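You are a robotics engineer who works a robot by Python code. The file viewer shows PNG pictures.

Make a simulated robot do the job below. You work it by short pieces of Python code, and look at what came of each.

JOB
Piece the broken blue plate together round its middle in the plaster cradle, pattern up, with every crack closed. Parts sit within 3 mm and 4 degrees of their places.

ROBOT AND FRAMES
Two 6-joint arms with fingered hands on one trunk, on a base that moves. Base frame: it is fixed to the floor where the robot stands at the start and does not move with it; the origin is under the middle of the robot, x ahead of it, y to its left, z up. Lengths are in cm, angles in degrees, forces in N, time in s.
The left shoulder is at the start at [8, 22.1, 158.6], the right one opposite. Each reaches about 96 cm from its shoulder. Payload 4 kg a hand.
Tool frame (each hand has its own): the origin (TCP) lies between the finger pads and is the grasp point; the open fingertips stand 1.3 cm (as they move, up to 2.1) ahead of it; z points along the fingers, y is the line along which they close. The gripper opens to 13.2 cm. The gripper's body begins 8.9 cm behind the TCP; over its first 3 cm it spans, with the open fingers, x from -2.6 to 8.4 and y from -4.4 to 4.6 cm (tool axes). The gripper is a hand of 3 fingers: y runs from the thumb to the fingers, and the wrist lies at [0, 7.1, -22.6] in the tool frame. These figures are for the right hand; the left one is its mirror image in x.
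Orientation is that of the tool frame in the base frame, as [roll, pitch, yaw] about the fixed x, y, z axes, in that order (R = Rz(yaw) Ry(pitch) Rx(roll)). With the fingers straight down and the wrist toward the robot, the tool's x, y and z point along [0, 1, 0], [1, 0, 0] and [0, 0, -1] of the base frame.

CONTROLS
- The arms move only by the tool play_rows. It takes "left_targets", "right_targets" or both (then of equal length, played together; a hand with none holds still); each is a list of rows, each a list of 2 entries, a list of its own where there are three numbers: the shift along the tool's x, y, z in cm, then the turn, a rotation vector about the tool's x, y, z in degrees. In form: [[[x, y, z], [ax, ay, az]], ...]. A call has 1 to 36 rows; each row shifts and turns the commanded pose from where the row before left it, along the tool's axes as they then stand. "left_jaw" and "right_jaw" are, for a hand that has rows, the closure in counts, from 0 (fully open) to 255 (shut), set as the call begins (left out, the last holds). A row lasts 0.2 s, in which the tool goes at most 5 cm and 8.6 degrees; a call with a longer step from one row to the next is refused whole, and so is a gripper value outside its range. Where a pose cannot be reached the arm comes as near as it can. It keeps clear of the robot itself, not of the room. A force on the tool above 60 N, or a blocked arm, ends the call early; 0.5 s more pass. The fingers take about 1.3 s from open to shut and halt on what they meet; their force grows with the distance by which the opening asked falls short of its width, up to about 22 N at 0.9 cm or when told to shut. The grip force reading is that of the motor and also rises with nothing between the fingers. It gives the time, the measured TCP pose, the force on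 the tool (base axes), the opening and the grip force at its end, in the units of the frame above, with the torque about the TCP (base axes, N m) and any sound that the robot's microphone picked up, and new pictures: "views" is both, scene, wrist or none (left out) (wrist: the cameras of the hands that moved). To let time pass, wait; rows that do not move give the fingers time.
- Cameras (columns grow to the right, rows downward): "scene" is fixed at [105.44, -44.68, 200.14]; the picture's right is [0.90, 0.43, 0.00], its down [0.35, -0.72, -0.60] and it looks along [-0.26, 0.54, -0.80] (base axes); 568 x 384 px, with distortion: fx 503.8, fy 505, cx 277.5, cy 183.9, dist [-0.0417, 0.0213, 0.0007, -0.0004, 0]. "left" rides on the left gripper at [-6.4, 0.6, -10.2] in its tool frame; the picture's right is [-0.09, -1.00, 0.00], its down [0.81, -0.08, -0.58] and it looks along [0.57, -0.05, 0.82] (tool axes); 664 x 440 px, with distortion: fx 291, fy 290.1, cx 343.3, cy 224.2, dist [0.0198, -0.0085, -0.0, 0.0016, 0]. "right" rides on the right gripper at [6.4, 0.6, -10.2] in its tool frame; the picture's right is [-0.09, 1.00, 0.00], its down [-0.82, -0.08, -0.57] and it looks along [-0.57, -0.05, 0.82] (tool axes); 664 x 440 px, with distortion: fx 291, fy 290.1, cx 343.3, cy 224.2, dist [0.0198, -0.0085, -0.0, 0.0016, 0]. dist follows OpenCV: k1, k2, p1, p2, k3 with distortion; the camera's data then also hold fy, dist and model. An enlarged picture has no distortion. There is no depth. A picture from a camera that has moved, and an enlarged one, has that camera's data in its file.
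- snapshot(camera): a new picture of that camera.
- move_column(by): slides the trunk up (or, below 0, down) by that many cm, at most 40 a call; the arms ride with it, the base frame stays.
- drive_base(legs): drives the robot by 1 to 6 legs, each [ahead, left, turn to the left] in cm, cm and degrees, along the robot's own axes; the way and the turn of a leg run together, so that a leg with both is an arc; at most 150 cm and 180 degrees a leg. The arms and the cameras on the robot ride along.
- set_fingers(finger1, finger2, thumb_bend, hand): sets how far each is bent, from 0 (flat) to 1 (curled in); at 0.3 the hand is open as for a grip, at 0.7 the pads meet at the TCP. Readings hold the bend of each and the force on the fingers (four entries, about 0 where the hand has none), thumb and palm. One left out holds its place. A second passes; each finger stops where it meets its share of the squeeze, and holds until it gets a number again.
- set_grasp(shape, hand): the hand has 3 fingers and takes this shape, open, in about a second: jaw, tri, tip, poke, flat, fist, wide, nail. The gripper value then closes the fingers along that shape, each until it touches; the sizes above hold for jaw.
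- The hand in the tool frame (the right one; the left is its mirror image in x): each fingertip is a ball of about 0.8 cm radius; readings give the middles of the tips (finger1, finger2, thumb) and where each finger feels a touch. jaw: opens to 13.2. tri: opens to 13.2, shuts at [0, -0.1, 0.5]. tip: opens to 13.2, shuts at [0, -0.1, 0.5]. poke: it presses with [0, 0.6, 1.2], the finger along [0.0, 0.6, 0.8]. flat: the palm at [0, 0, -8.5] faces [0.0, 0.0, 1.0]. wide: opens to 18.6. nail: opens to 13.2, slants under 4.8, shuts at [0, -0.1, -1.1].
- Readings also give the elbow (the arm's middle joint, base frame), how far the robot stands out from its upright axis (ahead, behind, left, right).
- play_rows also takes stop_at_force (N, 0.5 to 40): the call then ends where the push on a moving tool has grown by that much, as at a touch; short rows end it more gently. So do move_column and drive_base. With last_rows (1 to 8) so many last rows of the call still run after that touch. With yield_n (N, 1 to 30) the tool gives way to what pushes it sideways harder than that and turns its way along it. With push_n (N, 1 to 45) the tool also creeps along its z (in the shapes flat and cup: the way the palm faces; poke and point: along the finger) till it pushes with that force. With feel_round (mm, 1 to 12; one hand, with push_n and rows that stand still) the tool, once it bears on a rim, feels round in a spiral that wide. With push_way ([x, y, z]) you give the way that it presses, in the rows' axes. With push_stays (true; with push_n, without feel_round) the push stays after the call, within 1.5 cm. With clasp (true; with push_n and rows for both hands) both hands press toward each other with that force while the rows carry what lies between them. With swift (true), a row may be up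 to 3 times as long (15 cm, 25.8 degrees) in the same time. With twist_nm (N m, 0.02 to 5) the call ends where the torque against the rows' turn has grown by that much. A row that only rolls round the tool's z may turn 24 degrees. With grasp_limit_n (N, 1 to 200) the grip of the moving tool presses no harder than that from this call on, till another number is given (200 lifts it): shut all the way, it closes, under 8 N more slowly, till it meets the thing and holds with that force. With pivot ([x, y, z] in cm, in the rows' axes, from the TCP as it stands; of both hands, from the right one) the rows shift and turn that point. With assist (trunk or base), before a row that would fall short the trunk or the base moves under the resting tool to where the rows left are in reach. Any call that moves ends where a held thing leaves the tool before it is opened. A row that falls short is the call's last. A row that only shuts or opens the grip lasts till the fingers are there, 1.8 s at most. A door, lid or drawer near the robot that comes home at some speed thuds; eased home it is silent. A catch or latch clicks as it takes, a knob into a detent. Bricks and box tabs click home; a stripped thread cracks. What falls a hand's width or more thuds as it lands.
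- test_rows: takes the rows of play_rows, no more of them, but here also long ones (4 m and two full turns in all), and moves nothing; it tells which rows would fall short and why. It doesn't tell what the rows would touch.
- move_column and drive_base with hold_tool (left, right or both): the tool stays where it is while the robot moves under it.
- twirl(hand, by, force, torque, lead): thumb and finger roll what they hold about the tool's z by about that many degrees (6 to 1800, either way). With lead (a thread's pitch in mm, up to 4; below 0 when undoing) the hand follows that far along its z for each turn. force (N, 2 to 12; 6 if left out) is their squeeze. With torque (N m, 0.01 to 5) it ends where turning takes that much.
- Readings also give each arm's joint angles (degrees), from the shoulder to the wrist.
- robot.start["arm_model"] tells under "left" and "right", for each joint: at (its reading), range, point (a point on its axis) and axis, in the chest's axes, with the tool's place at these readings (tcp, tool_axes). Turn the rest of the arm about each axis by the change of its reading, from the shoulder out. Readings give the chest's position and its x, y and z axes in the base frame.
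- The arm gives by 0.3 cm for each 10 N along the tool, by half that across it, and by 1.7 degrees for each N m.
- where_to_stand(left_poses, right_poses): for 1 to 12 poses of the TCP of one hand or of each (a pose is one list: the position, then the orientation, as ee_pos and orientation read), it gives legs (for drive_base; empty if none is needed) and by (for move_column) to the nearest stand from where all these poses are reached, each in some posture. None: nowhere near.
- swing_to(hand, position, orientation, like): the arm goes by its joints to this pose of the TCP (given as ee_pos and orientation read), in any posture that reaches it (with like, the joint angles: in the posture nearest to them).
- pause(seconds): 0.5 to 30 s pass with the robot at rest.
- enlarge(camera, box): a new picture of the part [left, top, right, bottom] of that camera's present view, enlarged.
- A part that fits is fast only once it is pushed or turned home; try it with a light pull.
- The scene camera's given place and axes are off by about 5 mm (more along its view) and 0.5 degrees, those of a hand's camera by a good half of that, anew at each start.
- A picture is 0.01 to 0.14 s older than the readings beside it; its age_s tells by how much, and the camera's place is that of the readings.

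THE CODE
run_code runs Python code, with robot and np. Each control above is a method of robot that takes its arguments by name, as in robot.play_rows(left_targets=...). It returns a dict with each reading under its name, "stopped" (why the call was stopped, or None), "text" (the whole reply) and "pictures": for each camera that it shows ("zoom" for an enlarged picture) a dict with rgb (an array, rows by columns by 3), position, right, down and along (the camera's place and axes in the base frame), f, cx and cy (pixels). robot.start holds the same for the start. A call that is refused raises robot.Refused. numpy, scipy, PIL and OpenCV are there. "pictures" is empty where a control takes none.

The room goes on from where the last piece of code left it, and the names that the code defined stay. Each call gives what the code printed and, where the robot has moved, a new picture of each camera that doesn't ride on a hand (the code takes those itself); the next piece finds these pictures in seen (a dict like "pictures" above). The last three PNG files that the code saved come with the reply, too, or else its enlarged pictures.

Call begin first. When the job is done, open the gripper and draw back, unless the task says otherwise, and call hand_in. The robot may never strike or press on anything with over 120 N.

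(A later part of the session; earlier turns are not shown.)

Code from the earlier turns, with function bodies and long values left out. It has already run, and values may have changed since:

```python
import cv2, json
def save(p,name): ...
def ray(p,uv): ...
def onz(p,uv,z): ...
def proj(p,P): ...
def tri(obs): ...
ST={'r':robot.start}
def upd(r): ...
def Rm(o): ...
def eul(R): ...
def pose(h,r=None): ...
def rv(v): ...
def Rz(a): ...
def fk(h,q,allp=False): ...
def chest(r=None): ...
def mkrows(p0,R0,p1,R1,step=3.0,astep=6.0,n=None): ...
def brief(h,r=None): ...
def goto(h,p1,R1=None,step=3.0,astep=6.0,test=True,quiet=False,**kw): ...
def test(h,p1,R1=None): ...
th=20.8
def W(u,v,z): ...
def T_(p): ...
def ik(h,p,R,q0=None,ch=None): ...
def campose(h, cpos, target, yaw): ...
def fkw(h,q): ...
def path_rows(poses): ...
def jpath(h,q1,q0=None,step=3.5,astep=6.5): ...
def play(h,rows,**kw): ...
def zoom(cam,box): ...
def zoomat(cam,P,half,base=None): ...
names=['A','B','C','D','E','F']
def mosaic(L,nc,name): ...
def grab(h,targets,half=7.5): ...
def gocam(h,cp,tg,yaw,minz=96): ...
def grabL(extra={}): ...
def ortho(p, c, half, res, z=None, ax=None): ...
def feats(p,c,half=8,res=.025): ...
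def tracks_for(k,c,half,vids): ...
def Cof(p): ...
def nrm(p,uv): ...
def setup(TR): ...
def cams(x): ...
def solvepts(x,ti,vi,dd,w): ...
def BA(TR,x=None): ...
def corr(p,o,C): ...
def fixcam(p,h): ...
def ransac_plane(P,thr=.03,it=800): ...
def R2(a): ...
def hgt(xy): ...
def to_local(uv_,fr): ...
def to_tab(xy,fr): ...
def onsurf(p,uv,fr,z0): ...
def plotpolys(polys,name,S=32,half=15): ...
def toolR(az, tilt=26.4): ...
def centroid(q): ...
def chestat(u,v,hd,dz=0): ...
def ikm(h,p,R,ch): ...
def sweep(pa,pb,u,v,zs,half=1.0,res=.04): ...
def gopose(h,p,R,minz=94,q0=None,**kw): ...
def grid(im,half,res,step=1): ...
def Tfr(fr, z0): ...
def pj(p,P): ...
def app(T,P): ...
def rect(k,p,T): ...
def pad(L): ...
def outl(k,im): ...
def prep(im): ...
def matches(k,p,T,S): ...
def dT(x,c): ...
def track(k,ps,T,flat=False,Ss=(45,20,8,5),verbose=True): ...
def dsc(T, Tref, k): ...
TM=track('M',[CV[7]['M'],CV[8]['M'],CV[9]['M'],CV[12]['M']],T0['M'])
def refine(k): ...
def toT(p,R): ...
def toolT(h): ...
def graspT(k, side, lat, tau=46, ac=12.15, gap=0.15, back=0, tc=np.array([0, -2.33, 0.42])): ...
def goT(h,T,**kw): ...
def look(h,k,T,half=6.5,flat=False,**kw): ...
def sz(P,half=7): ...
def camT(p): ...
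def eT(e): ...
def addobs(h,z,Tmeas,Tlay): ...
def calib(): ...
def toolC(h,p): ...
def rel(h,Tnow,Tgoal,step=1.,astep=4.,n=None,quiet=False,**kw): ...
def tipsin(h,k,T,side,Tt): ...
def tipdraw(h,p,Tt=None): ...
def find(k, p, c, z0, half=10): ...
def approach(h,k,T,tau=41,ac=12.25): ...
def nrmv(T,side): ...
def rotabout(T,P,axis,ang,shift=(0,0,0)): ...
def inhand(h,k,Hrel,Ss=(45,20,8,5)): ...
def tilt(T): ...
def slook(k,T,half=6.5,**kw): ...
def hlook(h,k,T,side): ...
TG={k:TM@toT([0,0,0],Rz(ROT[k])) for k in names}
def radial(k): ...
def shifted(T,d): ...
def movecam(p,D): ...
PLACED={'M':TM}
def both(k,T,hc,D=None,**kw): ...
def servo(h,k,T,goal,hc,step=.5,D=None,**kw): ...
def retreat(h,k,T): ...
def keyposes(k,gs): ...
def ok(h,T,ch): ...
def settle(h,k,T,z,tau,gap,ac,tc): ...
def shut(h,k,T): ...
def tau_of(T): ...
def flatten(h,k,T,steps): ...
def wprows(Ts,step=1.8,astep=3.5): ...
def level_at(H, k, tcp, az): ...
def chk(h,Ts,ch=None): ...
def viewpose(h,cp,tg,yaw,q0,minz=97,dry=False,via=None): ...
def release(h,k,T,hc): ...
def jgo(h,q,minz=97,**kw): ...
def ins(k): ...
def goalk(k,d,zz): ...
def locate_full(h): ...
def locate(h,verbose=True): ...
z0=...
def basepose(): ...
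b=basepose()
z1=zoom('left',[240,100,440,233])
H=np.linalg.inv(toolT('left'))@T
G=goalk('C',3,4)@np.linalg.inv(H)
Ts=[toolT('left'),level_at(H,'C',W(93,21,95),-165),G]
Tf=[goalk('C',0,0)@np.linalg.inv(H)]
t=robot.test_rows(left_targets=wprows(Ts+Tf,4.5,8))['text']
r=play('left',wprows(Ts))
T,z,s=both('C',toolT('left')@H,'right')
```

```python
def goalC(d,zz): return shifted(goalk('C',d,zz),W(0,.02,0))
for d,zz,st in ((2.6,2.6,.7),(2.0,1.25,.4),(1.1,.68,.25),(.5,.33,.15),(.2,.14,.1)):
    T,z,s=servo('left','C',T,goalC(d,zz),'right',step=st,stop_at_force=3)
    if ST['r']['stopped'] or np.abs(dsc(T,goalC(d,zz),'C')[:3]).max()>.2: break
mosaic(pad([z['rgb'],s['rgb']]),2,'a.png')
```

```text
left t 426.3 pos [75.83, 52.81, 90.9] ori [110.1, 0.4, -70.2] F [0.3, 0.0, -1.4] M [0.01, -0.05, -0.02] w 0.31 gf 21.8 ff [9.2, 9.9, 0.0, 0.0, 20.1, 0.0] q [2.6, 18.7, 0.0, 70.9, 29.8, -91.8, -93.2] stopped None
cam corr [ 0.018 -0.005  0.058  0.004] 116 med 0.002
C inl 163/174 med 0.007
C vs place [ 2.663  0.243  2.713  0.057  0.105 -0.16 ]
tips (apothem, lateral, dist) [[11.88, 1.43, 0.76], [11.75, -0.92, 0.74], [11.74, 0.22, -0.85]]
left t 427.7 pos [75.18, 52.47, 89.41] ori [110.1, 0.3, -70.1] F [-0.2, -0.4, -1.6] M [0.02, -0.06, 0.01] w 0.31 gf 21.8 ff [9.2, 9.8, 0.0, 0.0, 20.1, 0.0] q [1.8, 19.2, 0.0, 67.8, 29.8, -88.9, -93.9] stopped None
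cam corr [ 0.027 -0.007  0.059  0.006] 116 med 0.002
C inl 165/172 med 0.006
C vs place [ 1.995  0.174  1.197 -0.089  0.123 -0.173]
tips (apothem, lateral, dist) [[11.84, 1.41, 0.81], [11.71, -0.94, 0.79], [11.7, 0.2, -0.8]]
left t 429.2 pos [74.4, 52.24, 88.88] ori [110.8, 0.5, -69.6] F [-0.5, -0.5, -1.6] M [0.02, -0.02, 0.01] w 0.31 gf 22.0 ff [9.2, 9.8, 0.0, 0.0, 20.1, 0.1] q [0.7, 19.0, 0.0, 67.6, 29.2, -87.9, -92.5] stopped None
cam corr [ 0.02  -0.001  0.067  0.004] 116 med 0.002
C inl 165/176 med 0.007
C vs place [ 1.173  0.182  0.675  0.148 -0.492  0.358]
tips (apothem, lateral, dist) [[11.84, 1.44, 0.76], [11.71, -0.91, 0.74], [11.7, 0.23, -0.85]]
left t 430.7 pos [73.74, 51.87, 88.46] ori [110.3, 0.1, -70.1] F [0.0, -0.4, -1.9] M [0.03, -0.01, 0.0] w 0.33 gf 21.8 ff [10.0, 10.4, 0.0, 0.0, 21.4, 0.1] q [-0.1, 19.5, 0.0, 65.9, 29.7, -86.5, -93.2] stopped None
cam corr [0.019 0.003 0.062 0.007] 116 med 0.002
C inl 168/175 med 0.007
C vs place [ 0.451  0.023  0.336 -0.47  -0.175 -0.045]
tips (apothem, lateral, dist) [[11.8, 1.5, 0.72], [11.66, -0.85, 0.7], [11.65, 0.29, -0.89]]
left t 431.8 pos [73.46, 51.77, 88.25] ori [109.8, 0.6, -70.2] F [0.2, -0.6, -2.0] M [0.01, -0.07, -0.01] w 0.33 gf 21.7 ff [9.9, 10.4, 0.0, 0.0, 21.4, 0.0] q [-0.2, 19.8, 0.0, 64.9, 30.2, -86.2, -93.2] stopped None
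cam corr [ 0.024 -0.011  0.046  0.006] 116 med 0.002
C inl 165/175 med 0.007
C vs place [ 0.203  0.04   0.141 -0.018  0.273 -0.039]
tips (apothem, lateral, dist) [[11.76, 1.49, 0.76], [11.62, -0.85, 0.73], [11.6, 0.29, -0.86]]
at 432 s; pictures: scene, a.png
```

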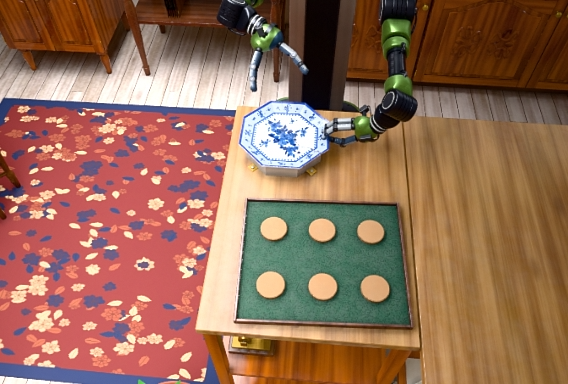

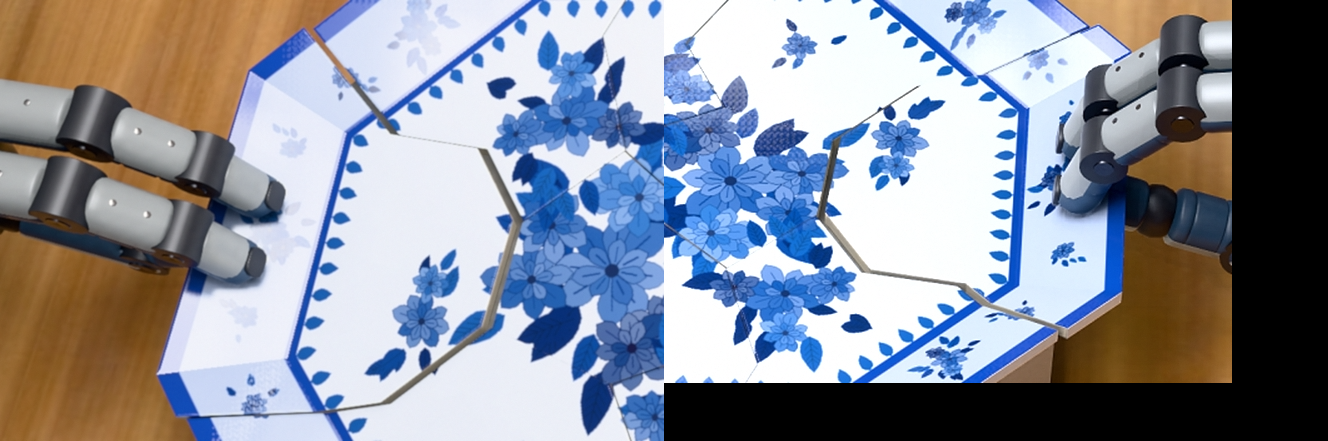

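```python
T,z,s=servo('left','C',T,goalC(.04,.03),'right',step=.06,stop_at_force=3)
e=dsc(T,TG['C'],'C')
if np.abs(e[:3]).max()<.13 and np.abs(e[3:]).max()<1: T,z,s=release('left','C',T,'right')
mosaic(pad([z['rgb'],s['rgb']]),2,'a.png')
```

```text
left t 433.4 pos [73.35, 51.7, 88.24] ori [109.8, 0.6, -70.1] F [0.6, 0.5, -0.7] M [0.05, -0.05, 0.01] w 0.34 gf 22.1 ff [10.4, 10.5, 0.0, 0.1, 22.2, 0.0] q [-0.3, 19.9, 0.0, 64.6, 30.2, -86.0, -93.1] stopped stopped in row 4 (left hand): the force on the tool changed by as much as was asked; the commanded pose now lies on the row's line, as far along as the tool got
cam corr [ 0.03  -0.003  0.044  0.009] 116 med 0.002
C inl 167/175 med 0.006
C vs place [ 0.03   0.049  0.059 -0.125  0.605  0.1  ]
tips (apothem, lateral, dist) [[11.82, 1.45, 0.82], [11.68, -0.9, 0.79], [11.68, 0.25, -0.8]]
left t 435.0 pos [73.33, 51.7, 88.26] ori [109.8, 0.5, -70.1] F [0.4, 0.6, 0.4] M [-0.02, -0.02, 0.0] w 2.31 gf 0.1 ff [0.0, 0.1, 0.1, 0.1, 0.0, 0.0] q [-0.3, 19.9, 0.0, 64.6, 30.3, -85.9, -93.2] stopped None
cam corr [ 0.021 -0.001  0.06   0.008] 116 med 0.002
C inl 170/181 med 0.007
C vs place [-0.028  0.041 -0.007 -0.081  0.079  0.162]
tips (apothem, lateral, dist) [[11.84, 1.37, 2.21], [11.79, -0.92, 2.28], [11.49, 0.21, -1.89]]
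at 435 s; pictures: scene, a.png
```

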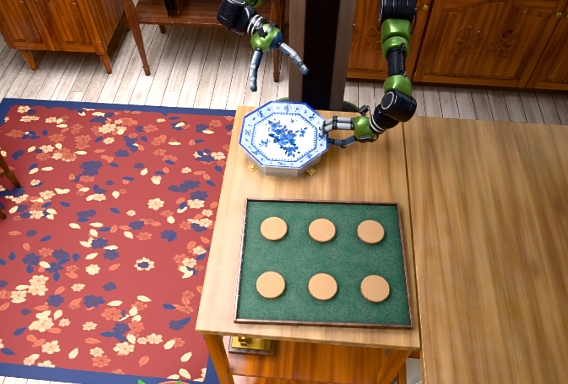

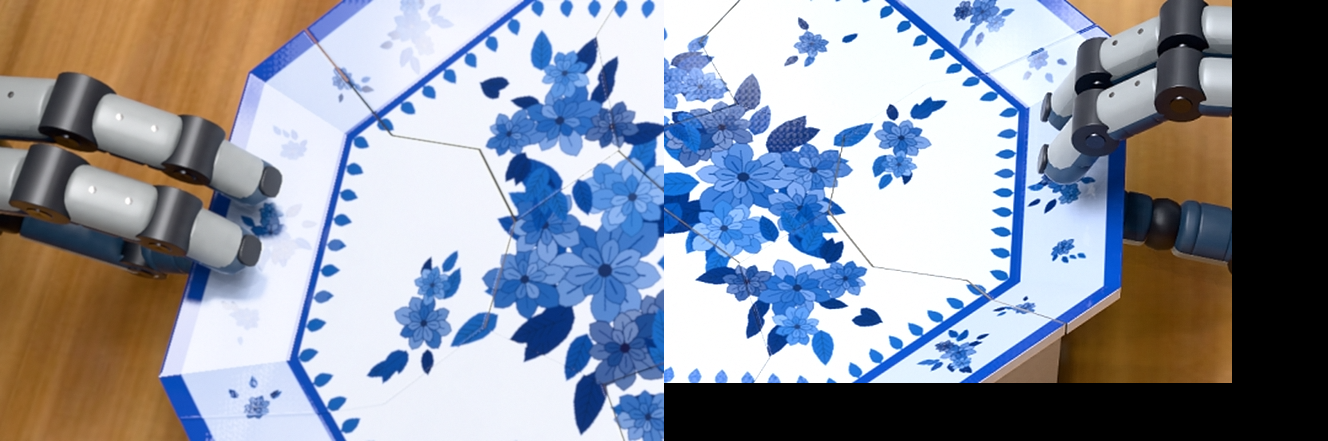

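```python
retreat('left','C',T);PLACED['C']=T
Tt=toolT('left');rel('left',Tt,shifted(Tt,W(10,8,4)),step=2,left_jaw=0)
upd(robot.pause(seconds=5))
D=locate('right')
for k in names: PLACED[k]=both(k,PLACED[k],'right',D,verbose=False)[0]
print('M',dsc(slook('M',TM,flat=True)[0],TM,'M'))
full=fixcam(robot.snapshot(camera='right')['pictures']['right'],'right')
zz=zoomat('right',TM[:3,3],14,full);s=sz(TM[:3,3],13)
mosaic(pad([cv2.resize(zz['rgb'],None,fx=1.5,fy=1.5,interpolation=cv2.INTER_CUBIC),cv2.resize(s['rgb'],None,fx=1.7,fy=1.7,interpolation=cv2.INTER_CUBIC)]),2,'a.png')
```

```text
left t 437.8 pos [77.63, 53.38, 96.64] ori [110.4, 0.6, -69.9] F [-0.2, 0.2, -0.4] M [0.0, 0.0, 0.03] w 2.29 gf 0.0 ff [0.1, 0.0, 0.1, 0.1, 0.1, 0.0] q [4.7, 19.0, 0.0, 80.1, 30.0, -101.1, -90.1] stopped None
left t 439.6 pos [83.88, 63.99, 100.19] ori [110.3, 0.6, -70.0] F [0.7, -0.4, -0.5] M [-0.01, -0.03, 0.04] w 13.17 gf 0.1 ff [0.0, 0.0, 0.0, 0.1, 0.0, 0.0] q [17.9, 11.1, 0.0, 97.1, 31.1, -115.4, -96.8] stopped None
cam corr [0.026 0.003 0.058 0.01 ] 116 med 0.002
A vs place [ 0.043  0.009  0.022 -0.239  0.124  0.139]
B vs place [ 0.025  0.012  0.012 -0.116  0.088 -0.078]
C vs place [-0.029  0.04  -0.004 -0.064  0.013  0.162]
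D vs place [ 0.001  0.011  0.006  0.126 -0.049 -0.004]
E vs place [-0.006  0.07   0.021 -0.148 -0.082  0.051]
F vs place [ 0.07  -0.01   0.007  0.025  0.102  0.133]
M inl 115/115 med 0.005
M [ 0.001  0.008  0.     0.     0.    -0.022]
at 445 s; pictures: scene, a.png
```

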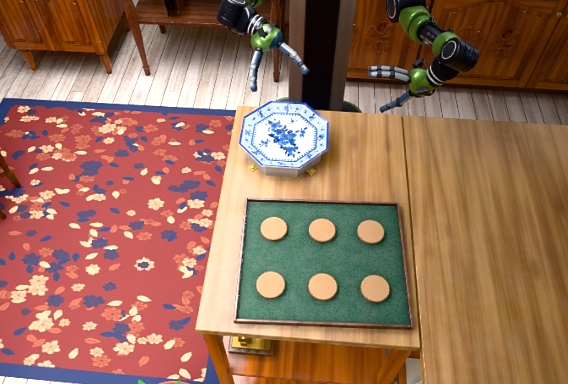

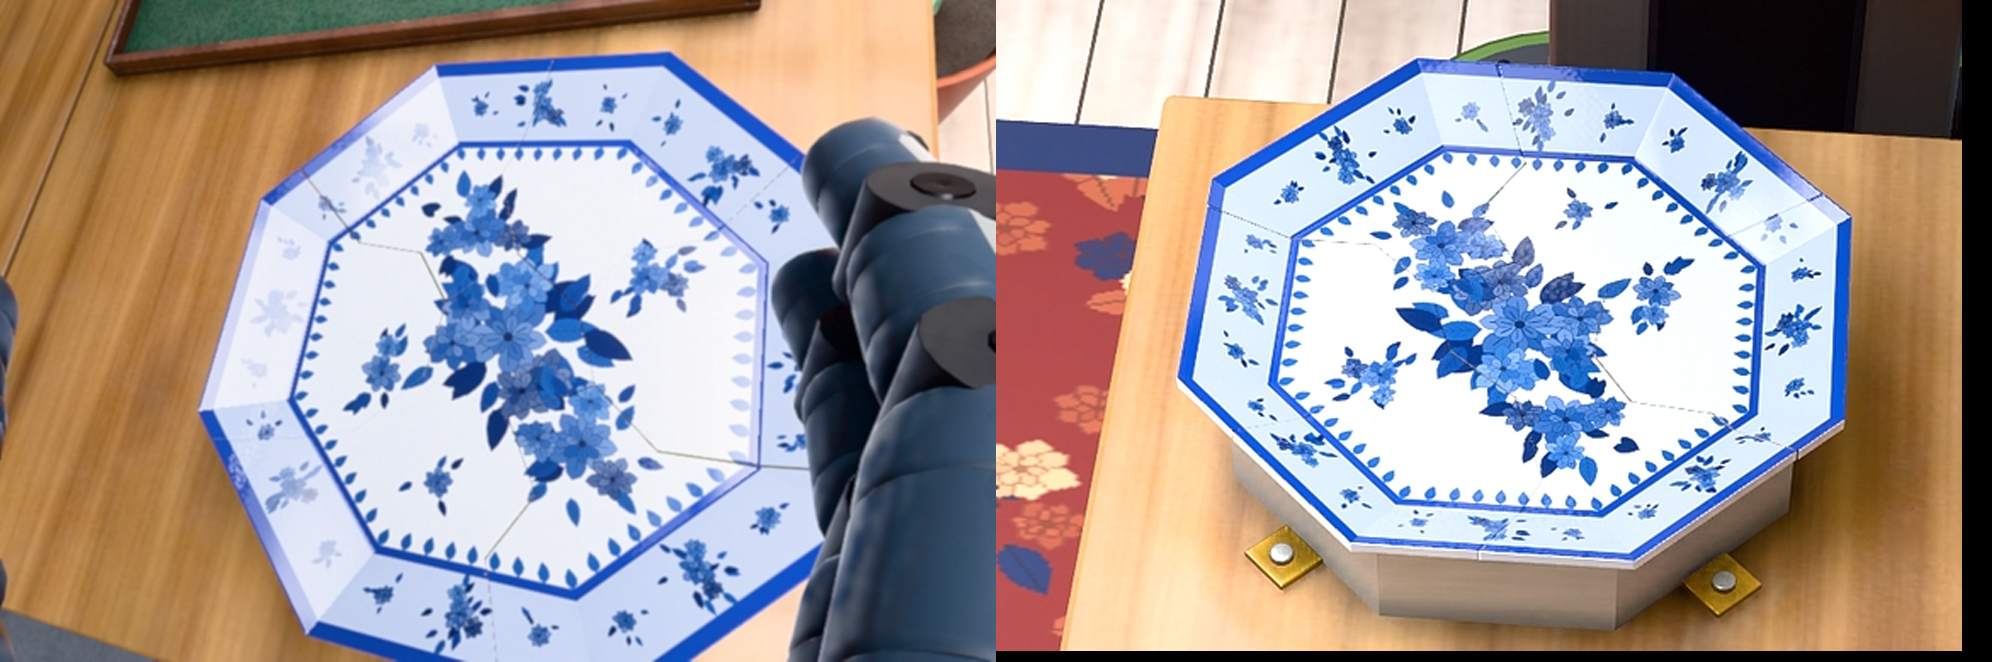

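```python
jgo('right',[35,-16,0,126,40,-75,20],right_jaw=0)
r=upd(robot.drive_base(legs=[[-12,0,0]]));print(r['stopped'],basepose(),T_(pose('left')[0]),T_(pose('right')[0]),r['left_grip_width'],r['right_grip_width'])
for k in names: print(k,dsc(slook(k,PLACED[k],flat=True,verbose=False)[0],TG[k],k))
save(sz(TM[:3,3],13),'a.png')
```

```text
[[ 73.  64.  55.  46.]
 [ 28.  26.  26.  28.]
 [105. 104. 104. 104.]]
right t 447.2 pos [30.58, 42.59, 103.94] ori [115.2, -47.9, -21.0] F [-0.4, 0.8, -0.8] M [0.0, 0.04, -0.03] w 13.19 gf 0.1 ff [0.0, 0.1, 0.0, 0.0, 0.1, 0.0] q [34.8, -16.0, 0.0, 126.0, 39.6, -74.8, 20.2] stopped None
None [ 84.249  92.052 -90.1  ] [101.047  41.652  99.96 ] [ 43.91   40.828 103.89 ] 13.17 13.19
A [ 0.038  0.015  0.022 -0.239  0.124  0.168]
B [ 0.036  0.013  0.012 -0.116  0.088 -0.07 ]
C [-0.031  0.038 -0.004 -0.064  0.013  0.171]
D [ 0.005  0.011  0.006  0.126 -0.048 -0.018]
E [-0.009  0.068  0.021 -0.148 -0.082  0.057]
F [ 0.073 -0.009  0.007  0.025  0.102  0.163]
at 449 s; pictures: scene, a.png
```

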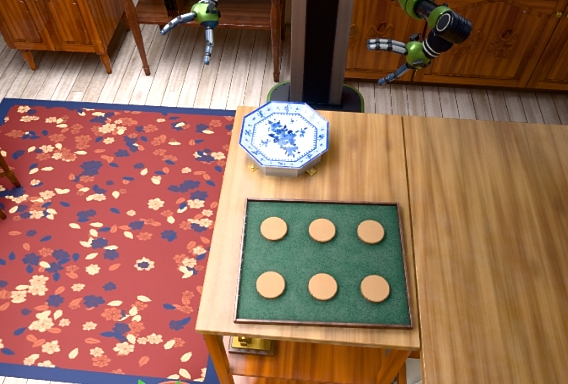

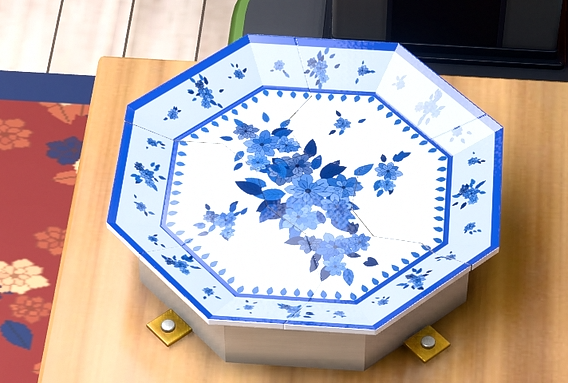

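Request:
hand_in()

```text
Handed in.
```

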